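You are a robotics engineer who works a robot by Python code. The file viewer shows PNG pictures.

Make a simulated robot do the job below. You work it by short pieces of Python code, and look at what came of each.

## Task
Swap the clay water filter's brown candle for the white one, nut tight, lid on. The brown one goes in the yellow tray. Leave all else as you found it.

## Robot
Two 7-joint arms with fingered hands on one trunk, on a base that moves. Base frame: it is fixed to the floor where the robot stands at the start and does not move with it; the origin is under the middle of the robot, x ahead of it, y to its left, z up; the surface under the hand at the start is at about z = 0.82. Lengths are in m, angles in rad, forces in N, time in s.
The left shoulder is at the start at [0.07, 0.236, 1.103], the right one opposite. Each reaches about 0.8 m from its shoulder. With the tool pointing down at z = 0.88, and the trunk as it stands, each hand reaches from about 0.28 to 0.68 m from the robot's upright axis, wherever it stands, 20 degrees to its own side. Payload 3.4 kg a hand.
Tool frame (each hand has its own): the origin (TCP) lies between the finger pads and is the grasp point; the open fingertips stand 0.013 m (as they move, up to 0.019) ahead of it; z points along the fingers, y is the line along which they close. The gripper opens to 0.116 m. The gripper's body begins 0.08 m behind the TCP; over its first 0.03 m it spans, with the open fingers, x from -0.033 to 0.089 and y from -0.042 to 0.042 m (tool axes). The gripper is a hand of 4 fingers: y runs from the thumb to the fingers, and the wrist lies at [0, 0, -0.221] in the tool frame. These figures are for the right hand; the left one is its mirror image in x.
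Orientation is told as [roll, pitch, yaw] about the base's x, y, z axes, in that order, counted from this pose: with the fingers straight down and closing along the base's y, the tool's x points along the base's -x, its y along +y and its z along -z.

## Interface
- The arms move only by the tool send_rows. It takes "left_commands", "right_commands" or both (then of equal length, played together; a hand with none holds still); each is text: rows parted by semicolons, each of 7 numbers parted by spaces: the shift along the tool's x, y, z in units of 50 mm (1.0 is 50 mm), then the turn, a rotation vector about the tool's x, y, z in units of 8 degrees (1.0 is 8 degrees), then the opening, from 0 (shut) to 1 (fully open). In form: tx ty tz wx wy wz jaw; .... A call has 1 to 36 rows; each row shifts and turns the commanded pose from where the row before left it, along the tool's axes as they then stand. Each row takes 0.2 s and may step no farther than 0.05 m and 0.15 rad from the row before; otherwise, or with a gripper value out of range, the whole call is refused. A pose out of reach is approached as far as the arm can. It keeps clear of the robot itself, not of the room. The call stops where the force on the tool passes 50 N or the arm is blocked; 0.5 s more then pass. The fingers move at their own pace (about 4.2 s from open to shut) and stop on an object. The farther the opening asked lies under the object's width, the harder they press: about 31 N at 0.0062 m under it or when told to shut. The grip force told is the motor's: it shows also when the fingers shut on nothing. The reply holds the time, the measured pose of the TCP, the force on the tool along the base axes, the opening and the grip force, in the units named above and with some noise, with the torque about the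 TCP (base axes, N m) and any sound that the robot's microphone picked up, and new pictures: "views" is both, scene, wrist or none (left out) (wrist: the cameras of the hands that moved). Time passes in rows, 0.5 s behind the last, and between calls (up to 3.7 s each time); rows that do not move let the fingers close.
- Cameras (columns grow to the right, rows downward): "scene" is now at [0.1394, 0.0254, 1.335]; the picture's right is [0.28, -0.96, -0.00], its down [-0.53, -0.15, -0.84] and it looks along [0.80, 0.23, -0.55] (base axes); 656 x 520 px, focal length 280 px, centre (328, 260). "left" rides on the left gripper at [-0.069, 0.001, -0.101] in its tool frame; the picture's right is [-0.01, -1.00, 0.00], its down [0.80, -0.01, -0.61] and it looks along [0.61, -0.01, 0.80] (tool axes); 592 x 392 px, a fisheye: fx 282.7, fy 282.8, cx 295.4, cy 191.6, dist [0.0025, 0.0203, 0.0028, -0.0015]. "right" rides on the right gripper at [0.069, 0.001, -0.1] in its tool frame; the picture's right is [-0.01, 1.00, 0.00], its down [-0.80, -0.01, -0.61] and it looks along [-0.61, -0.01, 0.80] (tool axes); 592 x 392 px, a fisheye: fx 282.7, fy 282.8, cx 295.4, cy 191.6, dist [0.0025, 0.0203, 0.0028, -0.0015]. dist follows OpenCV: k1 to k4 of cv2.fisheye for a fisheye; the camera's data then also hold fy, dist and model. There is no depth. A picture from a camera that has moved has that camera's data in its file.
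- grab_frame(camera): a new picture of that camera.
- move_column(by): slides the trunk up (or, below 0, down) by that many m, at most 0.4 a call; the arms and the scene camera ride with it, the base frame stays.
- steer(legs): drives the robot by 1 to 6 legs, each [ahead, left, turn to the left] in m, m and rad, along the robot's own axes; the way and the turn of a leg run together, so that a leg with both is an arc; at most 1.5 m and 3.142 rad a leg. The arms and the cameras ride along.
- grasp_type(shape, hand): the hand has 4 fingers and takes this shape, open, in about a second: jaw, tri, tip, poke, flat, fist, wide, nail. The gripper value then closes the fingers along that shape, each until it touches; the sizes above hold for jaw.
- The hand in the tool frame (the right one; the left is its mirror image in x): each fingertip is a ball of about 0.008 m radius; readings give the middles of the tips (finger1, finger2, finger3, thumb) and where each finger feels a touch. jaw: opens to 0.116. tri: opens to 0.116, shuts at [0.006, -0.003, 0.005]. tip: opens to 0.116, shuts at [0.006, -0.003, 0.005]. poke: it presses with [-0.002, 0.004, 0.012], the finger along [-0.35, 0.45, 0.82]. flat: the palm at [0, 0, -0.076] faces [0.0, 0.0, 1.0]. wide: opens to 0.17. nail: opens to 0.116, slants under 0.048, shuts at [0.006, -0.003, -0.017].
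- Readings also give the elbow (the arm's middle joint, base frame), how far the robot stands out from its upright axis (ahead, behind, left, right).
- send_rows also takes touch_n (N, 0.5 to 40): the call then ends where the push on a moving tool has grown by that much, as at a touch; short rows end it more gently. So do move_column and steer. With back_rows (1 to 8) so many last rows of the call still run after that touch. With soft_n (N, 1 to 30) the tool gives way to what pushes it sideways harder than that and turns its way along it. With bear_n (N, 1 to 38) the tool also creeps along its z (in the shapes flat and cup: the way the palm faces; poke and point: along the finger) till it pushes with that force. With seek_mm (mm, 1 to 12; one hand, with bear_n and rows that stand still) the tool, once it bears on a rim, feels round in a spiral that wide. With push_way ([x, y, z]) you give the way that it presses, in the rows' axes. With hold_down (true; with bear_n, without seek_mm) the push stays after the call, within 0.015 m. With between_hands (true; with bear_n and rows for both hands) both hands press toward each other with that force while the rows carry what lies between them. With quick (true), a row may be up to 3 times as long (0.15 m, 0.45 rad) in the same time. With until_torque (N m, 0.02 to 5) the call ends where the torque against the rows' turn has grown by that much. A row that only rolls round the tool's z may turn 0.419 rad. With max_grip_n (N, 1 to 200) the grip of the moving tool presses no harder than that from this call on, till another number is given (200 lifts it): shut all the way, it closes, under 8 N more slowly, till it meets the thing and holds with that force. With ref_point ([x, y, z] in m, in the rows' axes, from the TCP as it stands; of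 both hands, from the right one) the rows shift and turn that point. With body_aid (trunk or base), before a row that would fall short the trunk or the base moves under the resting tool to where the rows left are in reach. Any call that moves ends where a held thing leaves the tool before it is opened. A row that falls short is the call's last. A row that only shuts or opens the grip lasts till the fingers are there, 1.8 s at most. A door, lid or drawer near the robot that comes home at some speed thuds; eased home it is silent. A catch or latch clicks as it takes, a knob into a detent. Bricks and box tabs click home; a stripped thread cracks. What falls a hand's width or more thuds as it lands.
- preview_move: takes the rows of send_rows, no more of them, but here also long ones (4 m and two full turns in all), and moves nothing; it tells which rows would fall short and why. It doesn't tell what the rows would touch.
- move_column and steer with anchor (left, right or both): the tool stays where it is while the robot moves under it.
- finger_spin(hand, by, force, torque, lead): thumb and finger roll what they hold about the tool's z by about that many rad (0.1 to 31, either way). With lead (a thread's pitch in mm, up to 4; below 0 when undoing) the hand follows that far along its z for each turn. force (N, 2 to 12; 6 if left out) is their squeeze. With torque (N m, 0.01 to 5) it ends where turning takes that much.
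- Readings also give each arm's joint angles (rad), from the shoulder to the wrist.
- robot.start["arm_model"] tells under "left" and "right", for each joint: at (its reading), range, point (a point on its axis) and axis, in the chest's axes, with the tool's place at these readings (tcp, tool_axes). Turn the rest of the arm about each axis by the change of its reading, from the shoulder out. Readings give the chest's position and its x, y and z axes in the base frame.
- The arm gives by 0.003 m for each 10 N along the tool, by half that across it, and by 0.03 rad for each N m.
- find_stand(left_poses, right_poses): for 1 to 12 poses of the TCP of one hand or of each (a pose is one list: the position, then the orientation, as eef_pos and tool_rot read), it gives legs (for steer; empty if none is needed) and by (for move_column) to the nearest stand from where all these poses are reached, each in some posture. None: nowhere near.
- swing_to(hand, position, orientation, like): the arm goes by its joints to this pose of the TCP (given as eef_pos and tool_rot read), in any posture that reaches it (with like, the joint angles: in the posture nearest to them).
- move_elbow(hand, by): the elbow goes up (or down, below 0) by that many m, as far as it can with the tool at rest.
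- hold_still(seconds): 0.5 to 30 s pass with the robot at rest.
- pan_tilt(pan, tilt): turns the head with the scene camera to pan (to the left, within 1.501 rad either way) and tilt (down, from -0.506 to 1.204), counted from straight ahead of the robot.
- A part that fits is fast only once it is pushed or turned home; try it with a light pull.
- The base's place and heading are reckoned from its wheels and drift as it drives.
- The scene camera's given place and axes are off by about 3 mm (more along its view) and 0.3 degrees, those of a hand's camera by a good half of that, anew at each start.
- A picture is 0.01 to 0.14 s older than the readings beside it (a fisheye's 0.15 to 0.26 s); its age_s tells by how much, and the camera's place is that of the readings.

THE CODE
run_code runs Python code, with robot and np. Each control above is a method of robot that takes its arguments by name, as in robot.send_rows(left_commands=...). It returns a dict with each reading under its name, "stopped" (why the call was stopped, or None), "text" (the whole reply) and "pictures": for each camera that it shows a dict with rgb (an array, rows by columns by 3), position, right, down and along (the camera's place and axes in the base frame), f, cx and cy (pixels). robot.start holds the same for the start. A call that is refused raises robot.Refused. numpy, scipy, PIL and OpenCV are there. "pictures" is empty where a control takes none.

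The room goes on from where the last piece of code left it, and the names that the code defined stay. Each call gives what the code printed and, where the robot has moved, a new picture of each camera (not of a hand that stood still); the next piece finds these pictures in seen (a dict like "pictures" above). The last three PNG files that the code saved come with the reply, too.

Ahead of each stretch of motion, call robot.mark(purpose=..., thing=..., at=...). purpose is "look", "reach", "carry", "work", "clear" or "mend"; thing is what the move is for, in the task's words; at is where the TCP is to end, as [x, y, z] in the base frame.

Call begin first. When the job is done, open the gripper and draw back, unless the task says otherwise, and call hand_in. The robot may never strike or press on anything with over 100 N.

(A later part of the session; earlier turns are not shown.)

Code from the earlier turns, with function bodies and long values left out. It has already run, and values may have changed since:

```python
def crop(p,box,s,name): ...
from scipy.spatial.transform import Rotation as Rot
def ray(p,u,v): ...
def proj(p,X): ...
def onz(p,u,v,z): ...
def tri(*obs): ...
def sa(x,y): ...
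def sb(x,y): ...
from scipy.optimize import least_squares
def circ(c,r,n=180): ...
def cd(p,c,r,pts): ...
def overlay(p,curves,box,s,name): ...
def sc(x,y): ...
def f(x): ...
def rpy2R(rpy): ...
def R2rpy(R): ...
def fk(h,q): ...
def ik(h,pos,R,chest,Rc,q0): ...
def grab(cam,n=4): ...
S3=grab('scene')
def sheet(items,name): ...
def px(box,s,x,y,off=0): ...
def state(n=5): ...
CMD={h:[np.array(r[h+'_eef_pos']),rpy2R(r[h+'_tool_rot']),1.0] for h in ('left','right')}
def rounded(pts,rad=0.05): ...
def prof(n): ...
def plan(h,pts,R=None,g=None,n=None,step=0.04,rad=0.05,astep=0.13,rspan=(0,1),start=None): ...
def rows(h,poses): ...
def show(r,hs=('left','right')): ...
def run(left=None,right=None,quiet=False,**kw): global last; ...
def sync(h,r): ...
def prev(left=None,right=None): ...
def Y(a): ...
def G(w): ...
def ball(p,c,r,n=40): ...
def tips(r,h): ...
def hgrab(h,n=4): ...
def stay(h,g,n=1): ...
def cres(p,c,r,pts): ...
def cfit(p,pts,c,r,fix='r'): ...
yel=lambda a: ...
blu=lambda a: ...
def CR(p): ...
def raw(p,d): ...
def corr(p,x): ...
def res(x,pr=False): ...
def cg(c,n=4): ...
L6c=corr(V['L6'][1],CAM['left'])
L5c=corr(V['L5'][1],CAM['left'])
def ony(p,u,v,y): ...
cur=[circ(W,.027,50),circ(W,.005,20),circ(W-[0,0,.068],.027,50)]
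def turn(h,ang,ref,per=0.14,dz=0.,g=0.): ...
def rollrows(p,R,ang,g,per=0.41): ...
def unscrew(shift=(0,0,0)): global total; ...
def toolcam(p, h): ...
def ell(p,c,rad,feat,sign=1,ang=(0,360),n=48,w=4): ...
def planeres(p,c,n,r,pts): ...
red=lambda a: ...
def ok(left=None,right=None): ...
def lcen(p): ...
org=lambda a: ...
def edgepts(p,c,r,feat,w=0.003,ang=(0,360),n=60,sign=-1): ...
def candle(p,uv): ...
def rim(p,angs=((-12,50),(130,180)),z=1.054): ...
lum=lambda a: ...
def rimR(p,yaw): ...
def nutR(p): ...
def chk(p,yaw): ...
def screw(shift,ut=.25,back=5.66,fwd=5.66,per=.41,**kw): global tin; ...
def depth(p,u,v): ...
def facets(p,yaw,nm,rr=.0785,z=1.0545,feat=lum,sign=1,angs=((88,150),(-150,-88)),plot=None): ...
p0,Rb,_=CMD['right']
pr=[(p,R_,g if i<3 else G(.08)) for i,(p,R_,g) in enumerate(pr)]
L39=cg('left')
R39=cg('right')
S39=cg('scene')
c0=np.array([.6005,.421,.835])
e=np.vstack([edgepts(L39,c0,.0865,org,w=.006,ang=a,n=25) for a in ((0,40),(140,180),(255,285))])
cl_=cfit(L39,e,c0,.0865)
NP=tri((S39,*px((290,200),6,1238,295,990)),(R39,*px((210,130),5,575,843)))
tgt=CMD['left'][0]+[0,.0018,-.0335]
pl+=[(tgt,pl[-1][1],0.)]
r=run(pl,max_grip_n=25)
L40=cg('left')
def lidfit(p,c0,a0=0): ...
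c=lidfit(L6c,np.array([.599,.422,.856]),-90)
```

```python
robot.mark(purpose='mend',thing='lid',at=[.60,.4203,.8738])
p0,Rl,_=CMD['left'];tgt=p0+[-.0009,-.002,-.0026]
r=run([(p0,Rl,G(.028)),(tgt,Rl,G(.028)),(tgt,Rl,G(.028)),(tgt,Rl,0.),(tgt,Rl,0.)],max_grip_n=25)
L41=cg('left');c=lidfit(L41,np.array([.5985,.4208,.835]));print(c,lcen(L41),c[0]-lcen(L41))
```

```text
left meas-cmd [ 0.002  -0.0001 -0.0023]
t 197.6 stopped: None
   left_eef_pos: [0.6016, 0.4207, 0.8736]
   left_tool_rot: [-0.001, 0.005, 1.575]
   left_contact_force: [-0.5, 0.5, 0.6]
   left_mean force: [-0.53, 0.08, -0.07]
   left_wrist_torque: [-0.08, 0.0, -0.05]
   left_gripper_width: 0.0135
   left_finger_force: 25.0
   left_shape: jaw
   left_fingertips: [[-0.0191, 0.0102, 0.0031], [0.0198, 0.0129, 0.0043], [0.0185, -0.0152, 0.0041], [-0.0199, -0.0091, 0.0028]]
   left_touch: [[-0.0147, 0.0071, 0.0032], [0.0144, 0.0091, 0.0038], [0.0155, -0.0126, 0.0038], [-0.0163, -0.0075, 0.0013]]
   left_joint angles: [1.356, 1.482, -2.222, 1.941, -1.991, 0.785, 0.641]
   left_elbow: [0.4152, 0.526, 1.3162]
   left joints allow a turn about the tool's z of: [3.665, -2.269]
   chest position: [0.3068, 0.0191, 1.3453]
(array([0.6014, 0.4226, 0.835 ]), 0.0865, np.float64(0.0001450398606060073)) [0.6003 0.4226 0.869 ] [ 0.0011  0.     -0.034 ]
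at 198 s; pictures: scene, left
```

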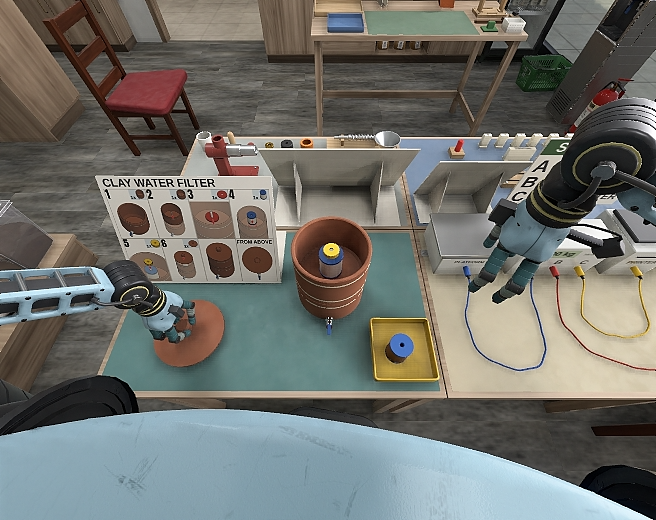

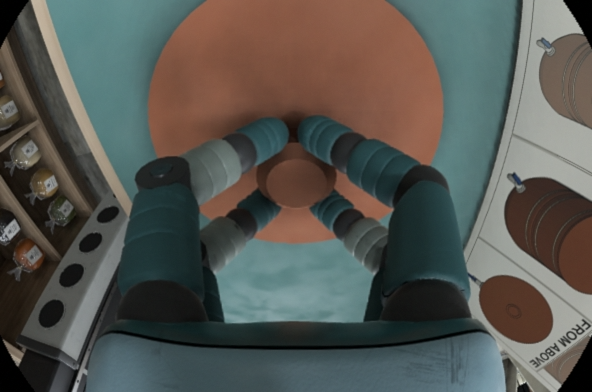

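```python
robot.mark(purpose='carry',thing='lid',at=[.7635,.077,1.103])
top=np.array([.7635,.0772,1.121])
pl=plan('left',[tgt+[0,0,.265],top+[0,0,.035],top],rad=[.13,.03],step=.035)
pl=[(tgt+[0,0,.004],pl[0][1],0.)]+pl
print(np.array([p[0] for p in pl]));ok(pl)
r=run(pl)
L42=cg('left');R42=cg('right');S42=cg('scene')
cl_=lidfit(L42,lcen(L42)+[.001,0,-.0345]);print(cl_,lcen(L42))
cur=[circ(cl_[0],.0865)]
sheet([(R42,(240,200,410,335),5,cur),(S42,(280,195,380,325),6,cur)],'b.png')
```

```text
[[0.5996 0.4208 0.8799]
 [0.5996 0.4208 0.8863]
 [0.5996 0.4208 0.9105]
 [0.5996 0.4208 0.945 ]
 [0.5996 0.4208 0.9796]
 [0.5996 0.4207 1.0142]
 [0.601  0.4179 1.0486]
 [0.6054 0.4087 1.0815]
 [0.6137 0.3911 1.1099]
 [0.6257 0.3661 1.1302]
 [0.6397 0.3367 1.1415]
 [0.6545 0.3058 1.1459]
 [0.6693 0.2746 1.1473]
 [0.6842 0.2434 1.1487]
 [0.6991 0.2122 1.1501]
 [0.714  0.181  1.1514]
 [0.7288 0.1499 1.1528]
 [0.7437 0.1187 1.1542]
 [0.7584 0.088  1.1514]
 [0.7634 0.0775 1.1314]
 [0.7635 0.0772 1.121 ]]
left meas-cmd [ 0.0015  0.0037 -0.0003]
t 203.2 stopped: None
   left_eef_pos: [0.765, 0.0809, 1.1207]
   left_tool_rot: [-0.001, -0.001, 1.573]
   left_contact_force: [-0.7, -0.5, -5.4]
   left_wrist_torque: [0.04, -0.01, 0.01]
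   left_gripper_width: 0.0126
   left_finger_force: 25.3
   left_shape: jaw
   left_fingertips: [[-0.0189, 0.0093, 0.0016], [0.019, 0.0127, 0.0047], [0.019, -0.0161, 0.0053], [-0.0206, -0.0038, 0.0006]]
   left_touch: [[-0.0154, 0.0055, 0.0031], [0.0156, 0.0091, 0.0042], [0.0145, -0.0132, 0.0035], [-0.0159, -0.004, -0.0003]]
   left_joint angles: [1.59, 0.483, -1.593, 1.709, -1.562, 1.552, 1.225]
   left_elbow: [0.6298, 0.3572, 1.3481]
   left joints allow a turn about the tool's z of: [4.189, -1.745]
   chest position: [0.309, 0.0177, 1.3434]
(array([0.7658, 0.0847, 1.081 ]), 0.0865, np.float64(0.00036170049161660843)) [0.7643 0.0804 1.1165]
at 203 s; pictures: scene, left, b.png
```

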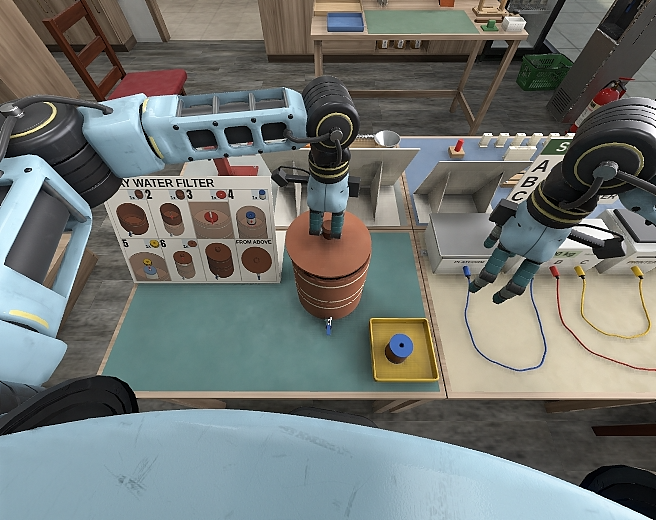

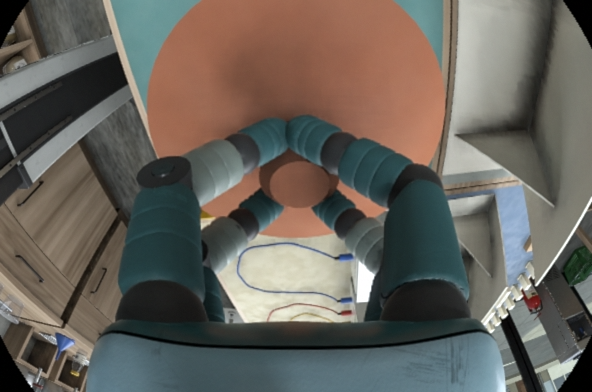

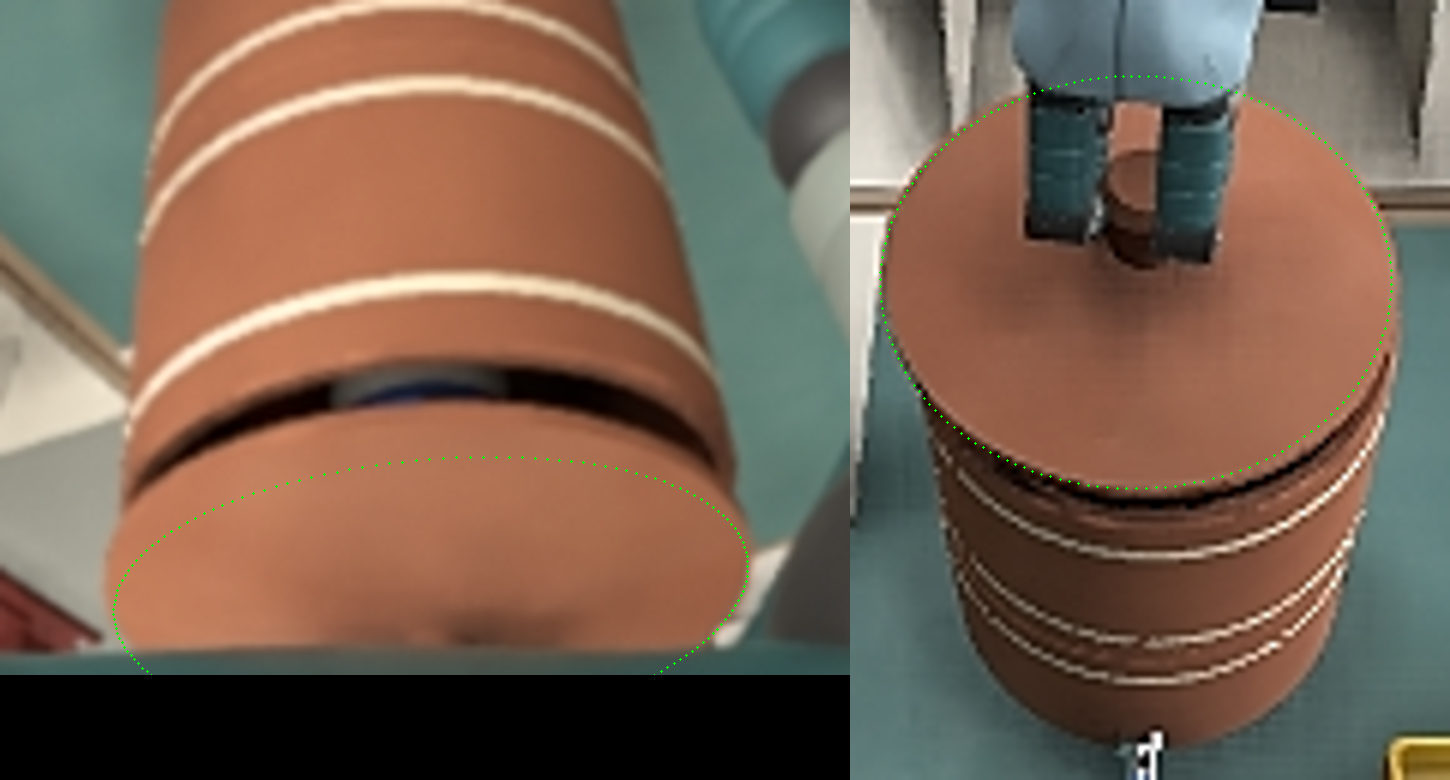

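```python
def lidtilt(p,c0,kuv):
    e=np.vstack([edgepts(p,c0,.0865,org,w=.006,ang=(a,b),n=25) for a,b in ((-5,50),(130,185),(258,282))])
    def f(x):
        n=np.r_[x[3:5],1];n/=np.linalg.norm(n)
        return np.r_[planeres(p,x[:3],n,.0865,e),(proj(p,x[:3]+.0455*n)[0]-kuv)*.0004*3]
    o=least_squares(f,np.r_[c0,0,0],loss='soft_l1',f_scale=.0004,x_scale=[.001]*3+[.01]*2);return o.x,np.median(np.abs(o.fun)),o.fun[-2:]
def knob(p,c):
    e=ell(p,c,(29.5,24),lambda a:gaussian_grad(a),1,(0,360),72,3);return e
sheet([(L41,(245,130,345,230),7,[]),(L42,(245,130,345,230),7,[])],'a.png')
print(lidtilt(L41,np.array([.6014,.4226,.835]),np.array([295.8,183.0])))
x,_,_=t=lidtilt(L42,cl_[0],np.array([299.3,183.0]));print(t)
n=np.r_[x[3:5],1];n/=np.linalg.norm(n);Rt=Rot.align_vectors([n],[[0,0,1]])[0]
cur=[x[:3]+Rt.apply(circ([0,0,0],.0865)),x[:3]+Rt.apply(circ([0,0,.0455],.0129,30)),circ([.7637,.078,1.0555],.087)]
sheet([(R42,(240,200,410,335),4,cur),(S42,(280,195,380,325),5,cur),(L42,(255,140,345,225),4.5,cur[:2])],'b.png')
```

```text
(array([ 0.6013,  0.4233,  0.8347, -0.0041,  0.0119]), np.float64(0.00014146270498642532), array([0.    , 0.0005]))
(array([ 0.7662,  0.0825,  1.0818,  0.0109, -0.0467]), np.float64(0.00014787609050546935), array([0.    , 0.0026]))
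at 203 s; pictures: a.png, b.png
```

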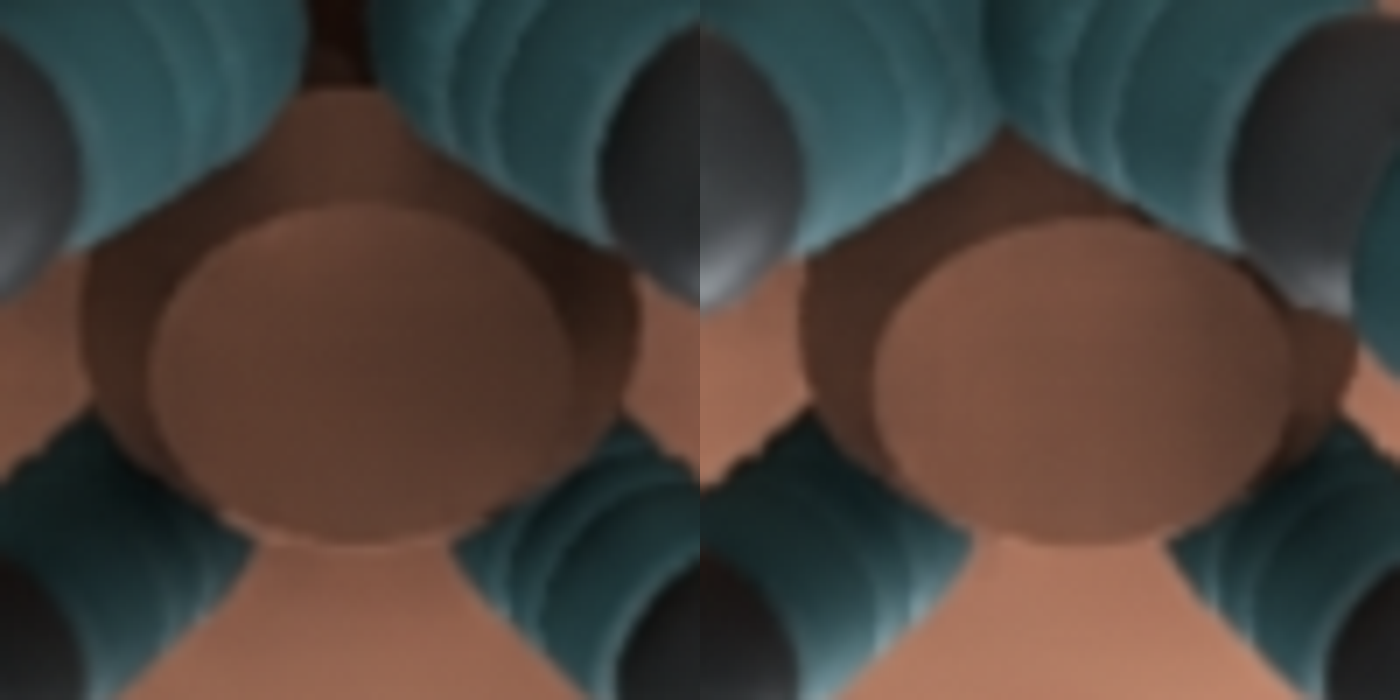

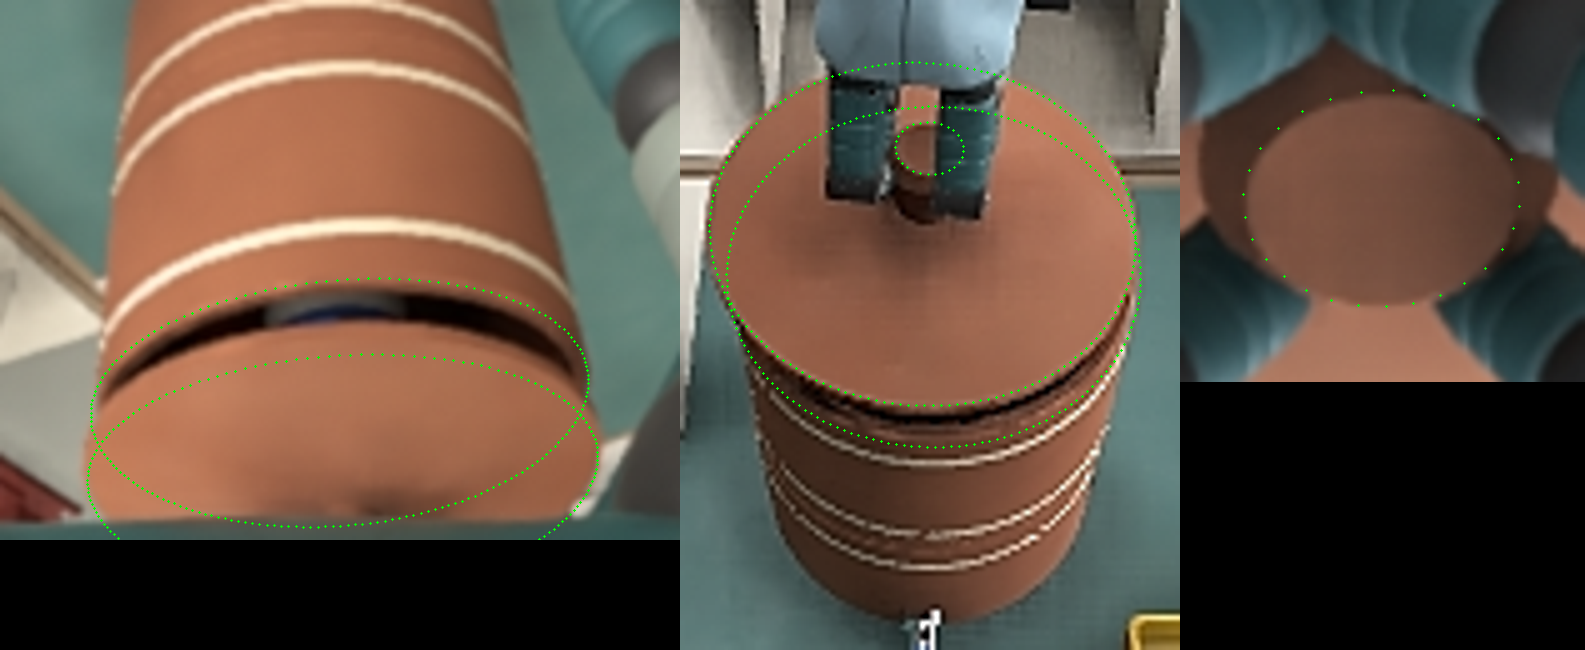

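```python
n=np.array([.013,-.058,1]);n/=np.linalg.norm(n);Rc_=Rot.align_vectors([[0,0,1]],[n])[0].as_matrix()
p0,Rl,_=CMD['left'];arm=np.array([.0012,.0015,-.039])
p1=p0+arm+[-.003,-.0042,-.003]-Rc_@arm
pl=plan('left',[p1],Rc_@Rl,n=3);pl+=[(p1-[0,0,.003*k],Rc_@Rl,0.) for k in range(1,9)]
ok(pl);r=run(pl,touch_n=8)
L43=cg('left');R43=cg('right');S43=cg('scene')
cl_=lidfit(L43,np.array([.7632,.0778,r['left_eef_pos'][2]-.039]));print(cl_)
cur=[circ(cl_[0],.0865)]
sheet([(R43,(240,200,410,335),5,[]),(S43,(280,195,380,325),6,[])],'b.png')
```

```text
left meas-cmd [0.0016 0.0013 0.0091]
t 205.9 stopped: stopped in row 11 (left hand): the force on the tool changed by as much as was asked; the commanded pose now lies on the row's line, as far along as the tool got
   left_eef_pos: [0.7616, 0.0766, 1.1031]
   left_tool_rot: [-0.015, 0.057, 1.575]
   left_contact_force: [-0.4, -1.1, -3.1]
   left_wrist_torque: [0.0, -0.01, -0.01]
   left_gripper_width: 0.0127
   left_finger_force: 24.7
   left_shape: jaw
   left_fingertips: [[-0.0196, 0.007, 0.0021], [0.019, 0.0127, 0.0047], [0.019, -0.0161, 0.0053], [-0.0206, -0.0038, 0.0006]]
   left_touch: [[-0.015, 0.0051, 0.0022], [0.0151, 0.009, 0.0026], [0.015, -0.0143, 0.0035], [-0.0168, -0.0028, -0.0001]]
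   left_joint angles: [1.555, 0.518, -1.607, 1.745, -1.59, 1.468, 1.229]
   left_elbow: [0.624, 0.3664, 1.3408]
   left joints allow a turn about the tool's z of: [4.189, -1.745]
   chest position: [0.3085, 0.0178, 1.3435]
   stopped in row 11 (left hand): the force on the tool changed by as much as was asked; the commanded pose now lies on the row's line, as far along as the tool got
(array([0.7649, 0.0767, 1.0656]), 0.0865, np.float64(0.00014871709057947467))
at 206 s; pictures: scene, left, b.png
```

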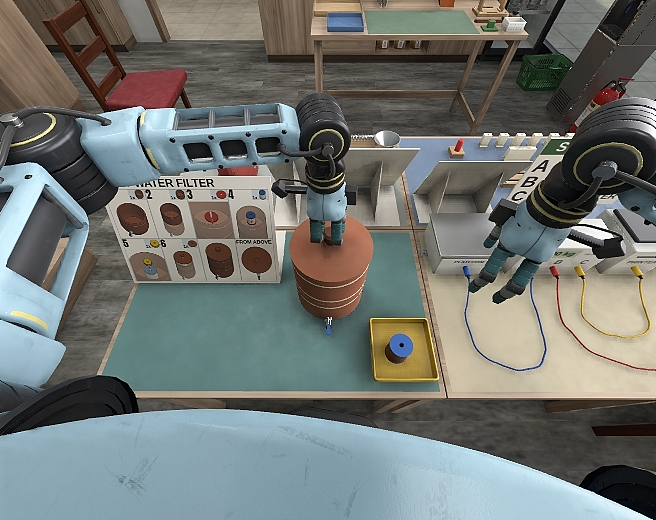

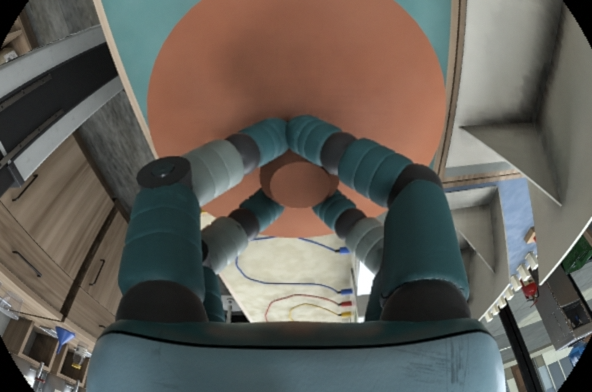

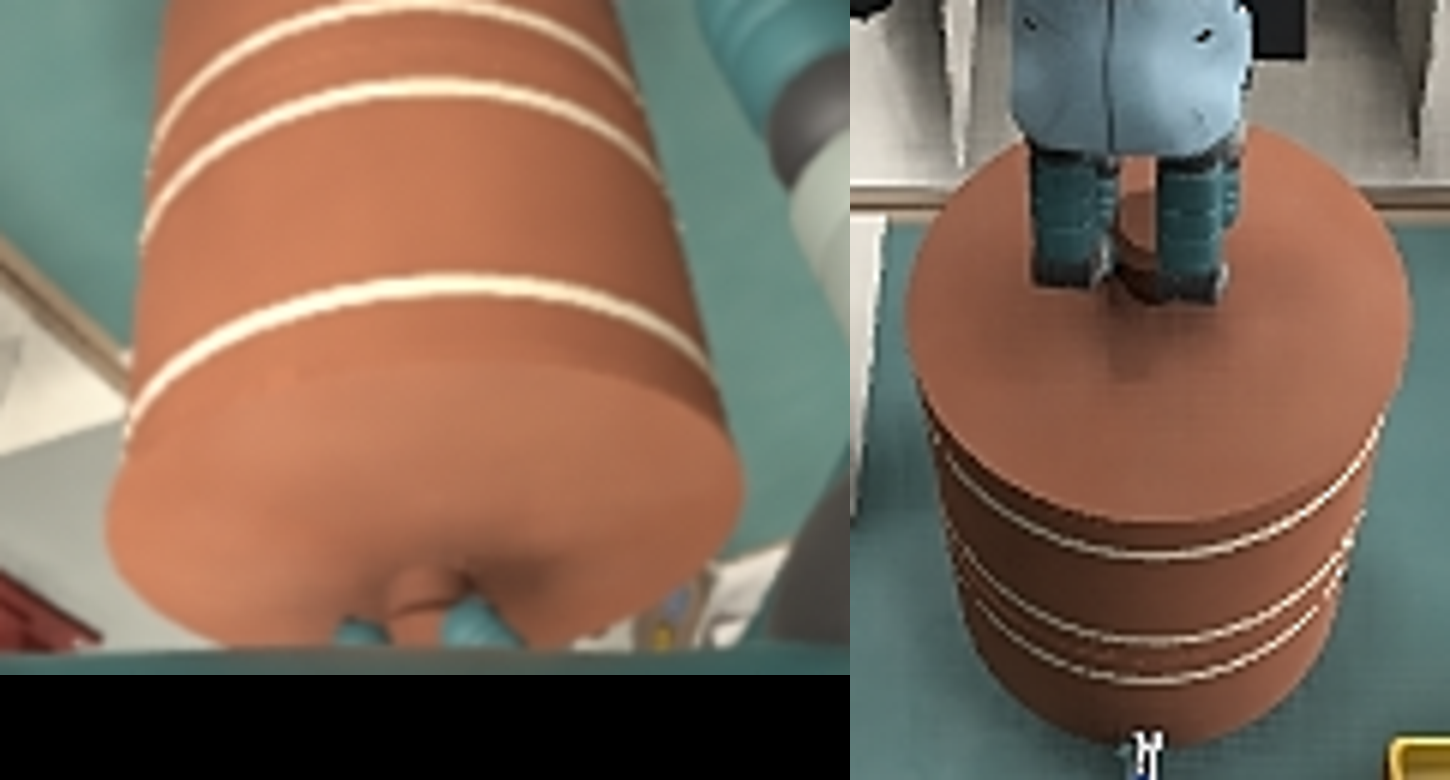

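```python
p0,Rl,_=CMD['left'];p1=p0+[-.0005,0,-.002]
robot.mark(purpose='clear',thing='lid',at=[.72,.25,1.19])
r=run([(p1,Rl,0.),(p1,Rl,0.),(p1,Rl,G(.04))],quiet=True);print(r['left_gripper_width'],r['left_contact_force'],r['stopped'])
assert r['left_gripper_width']>.032
pl=plan('left',[p1+[0,0,.075],(.72,.25,1.19)],Y(np.pi/2),G(.08),rad=.045,step=.035);ok(pl)
r=run(pl)
L44=cg('left');R44=cg('right');S44=cg('scene')
c0=np.array([.764,.0775,1.064]);print(cfit(L44,edgepts(L44,c0,.0865,org,w=.006,ang=(185,355)),c0,.0865))
sheet([(S3,(280,200,380,340),6,[]),(S44,(280,200,380,340),6,[])],'a.png')
sheet([(L44,(215,80,435,300),3.6,[]),(R44,(235,150,415,335),4.2,[])],'b.png')
```

```text
0.0401 [0.7, -0.5, -0.1] None
left meas-cmd [-0.0032  0.0012 -0.0005]
t 210.7 stopped: None
   left_eef_pos: [0.7168, 0.2512, 1.1895]
   left_tool_rot: [-0.001, 0.002, 1.572]
   left_contact_force: [-0.5, -0.7, -0.3]
   left_wrist_torque: [-0.02, 0.0, -0.01]
   left_gripper_width: 0.0809
   left_finger_force: 0.1
   left_shape: jaw
   left_fingertips: [[-0.0186, 0.048, 0.0052], [0.0185, 0.0477, 0.005], [0.0194, -0.0482, 0.0046], [-0.0186, -0.0474, 0.0051]]
   left_joint angles: [1.674, 1.089, -1.463, 2.058, -1.435, 1.721, 0.979]
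   left_elbow: [0.5232, 0.4851, 1.3612]
   left joints allow a turn about the tool's z of: [3.84, -1.92]
   chest position: [0.3077, 0.0178, 1.343]
(array([0.7648, 0.0779, 1.0674]), 0.0865, np.float64(0.001999829600478087))
at 211 s; pictures: scene, left, a.png, b.png
```

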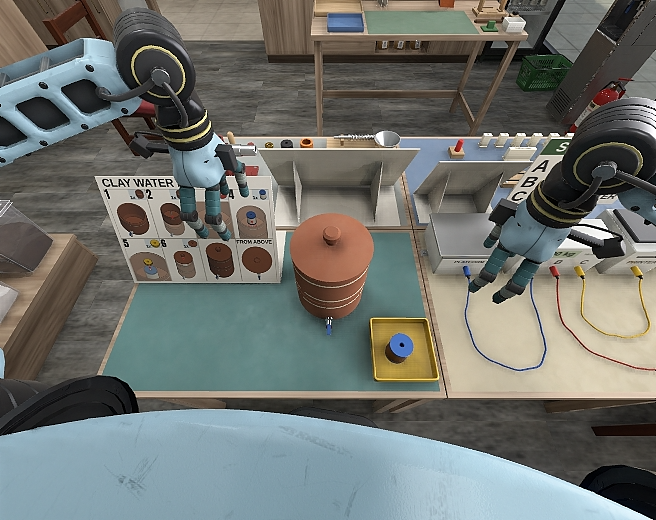

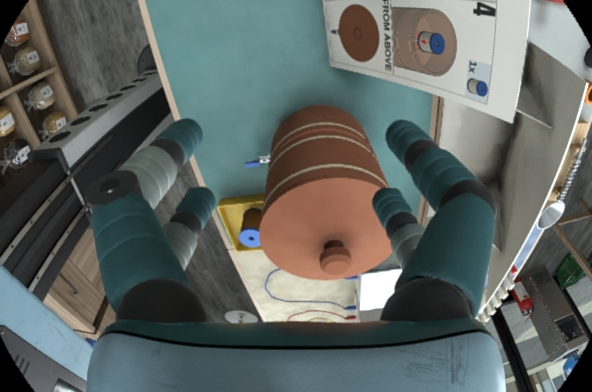

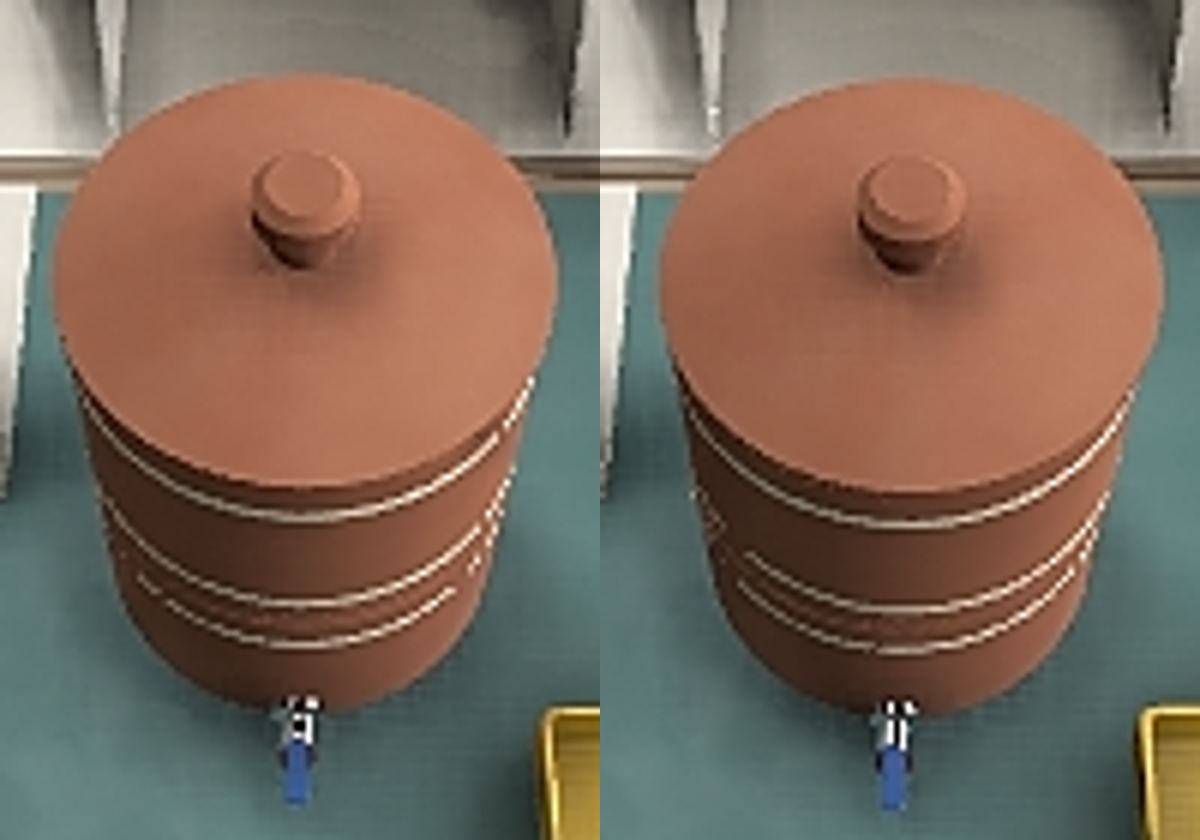

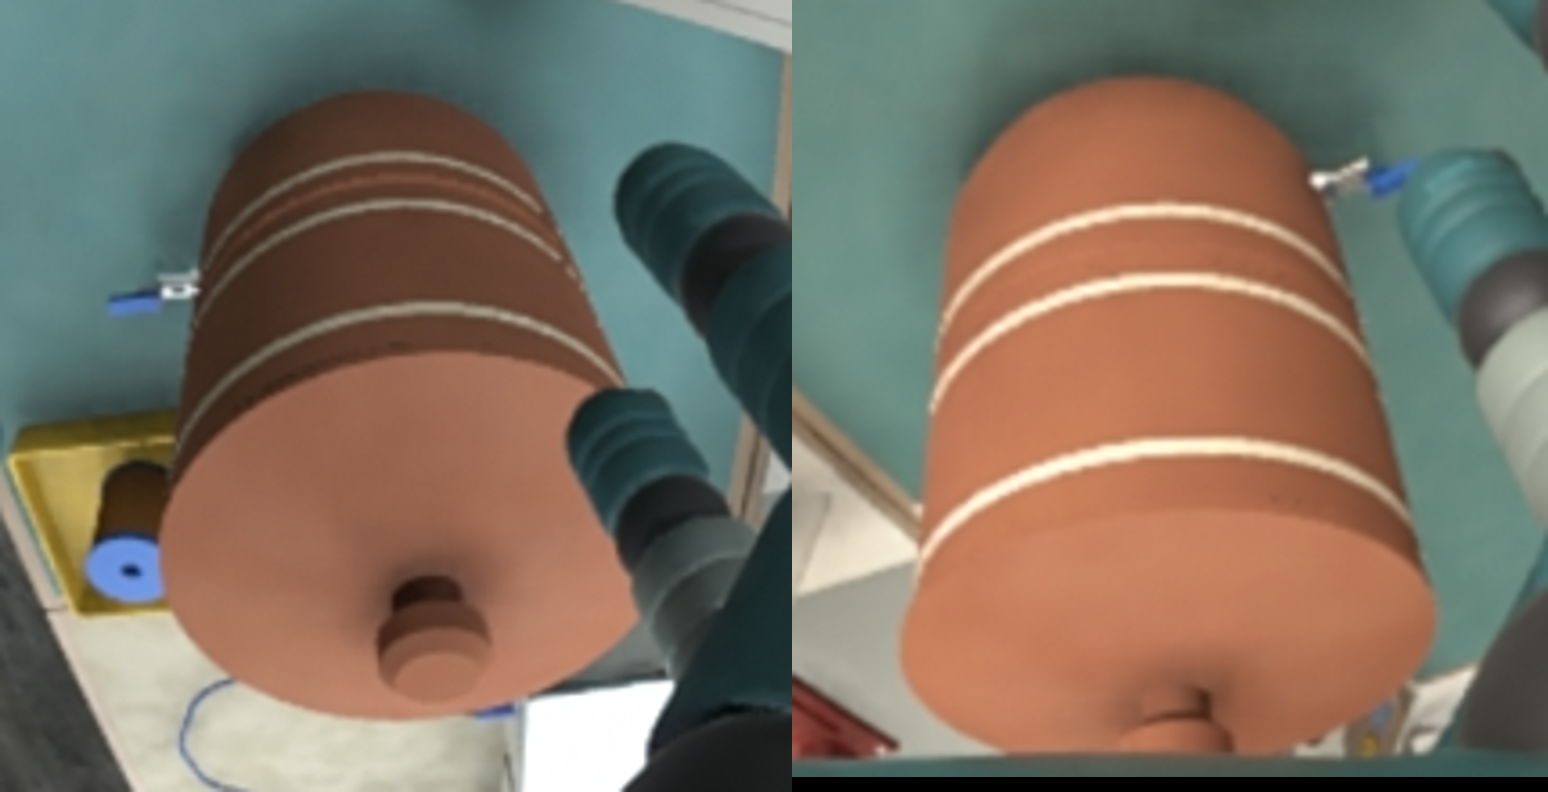

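Request:
hand_in()

```text
Handed in.
```

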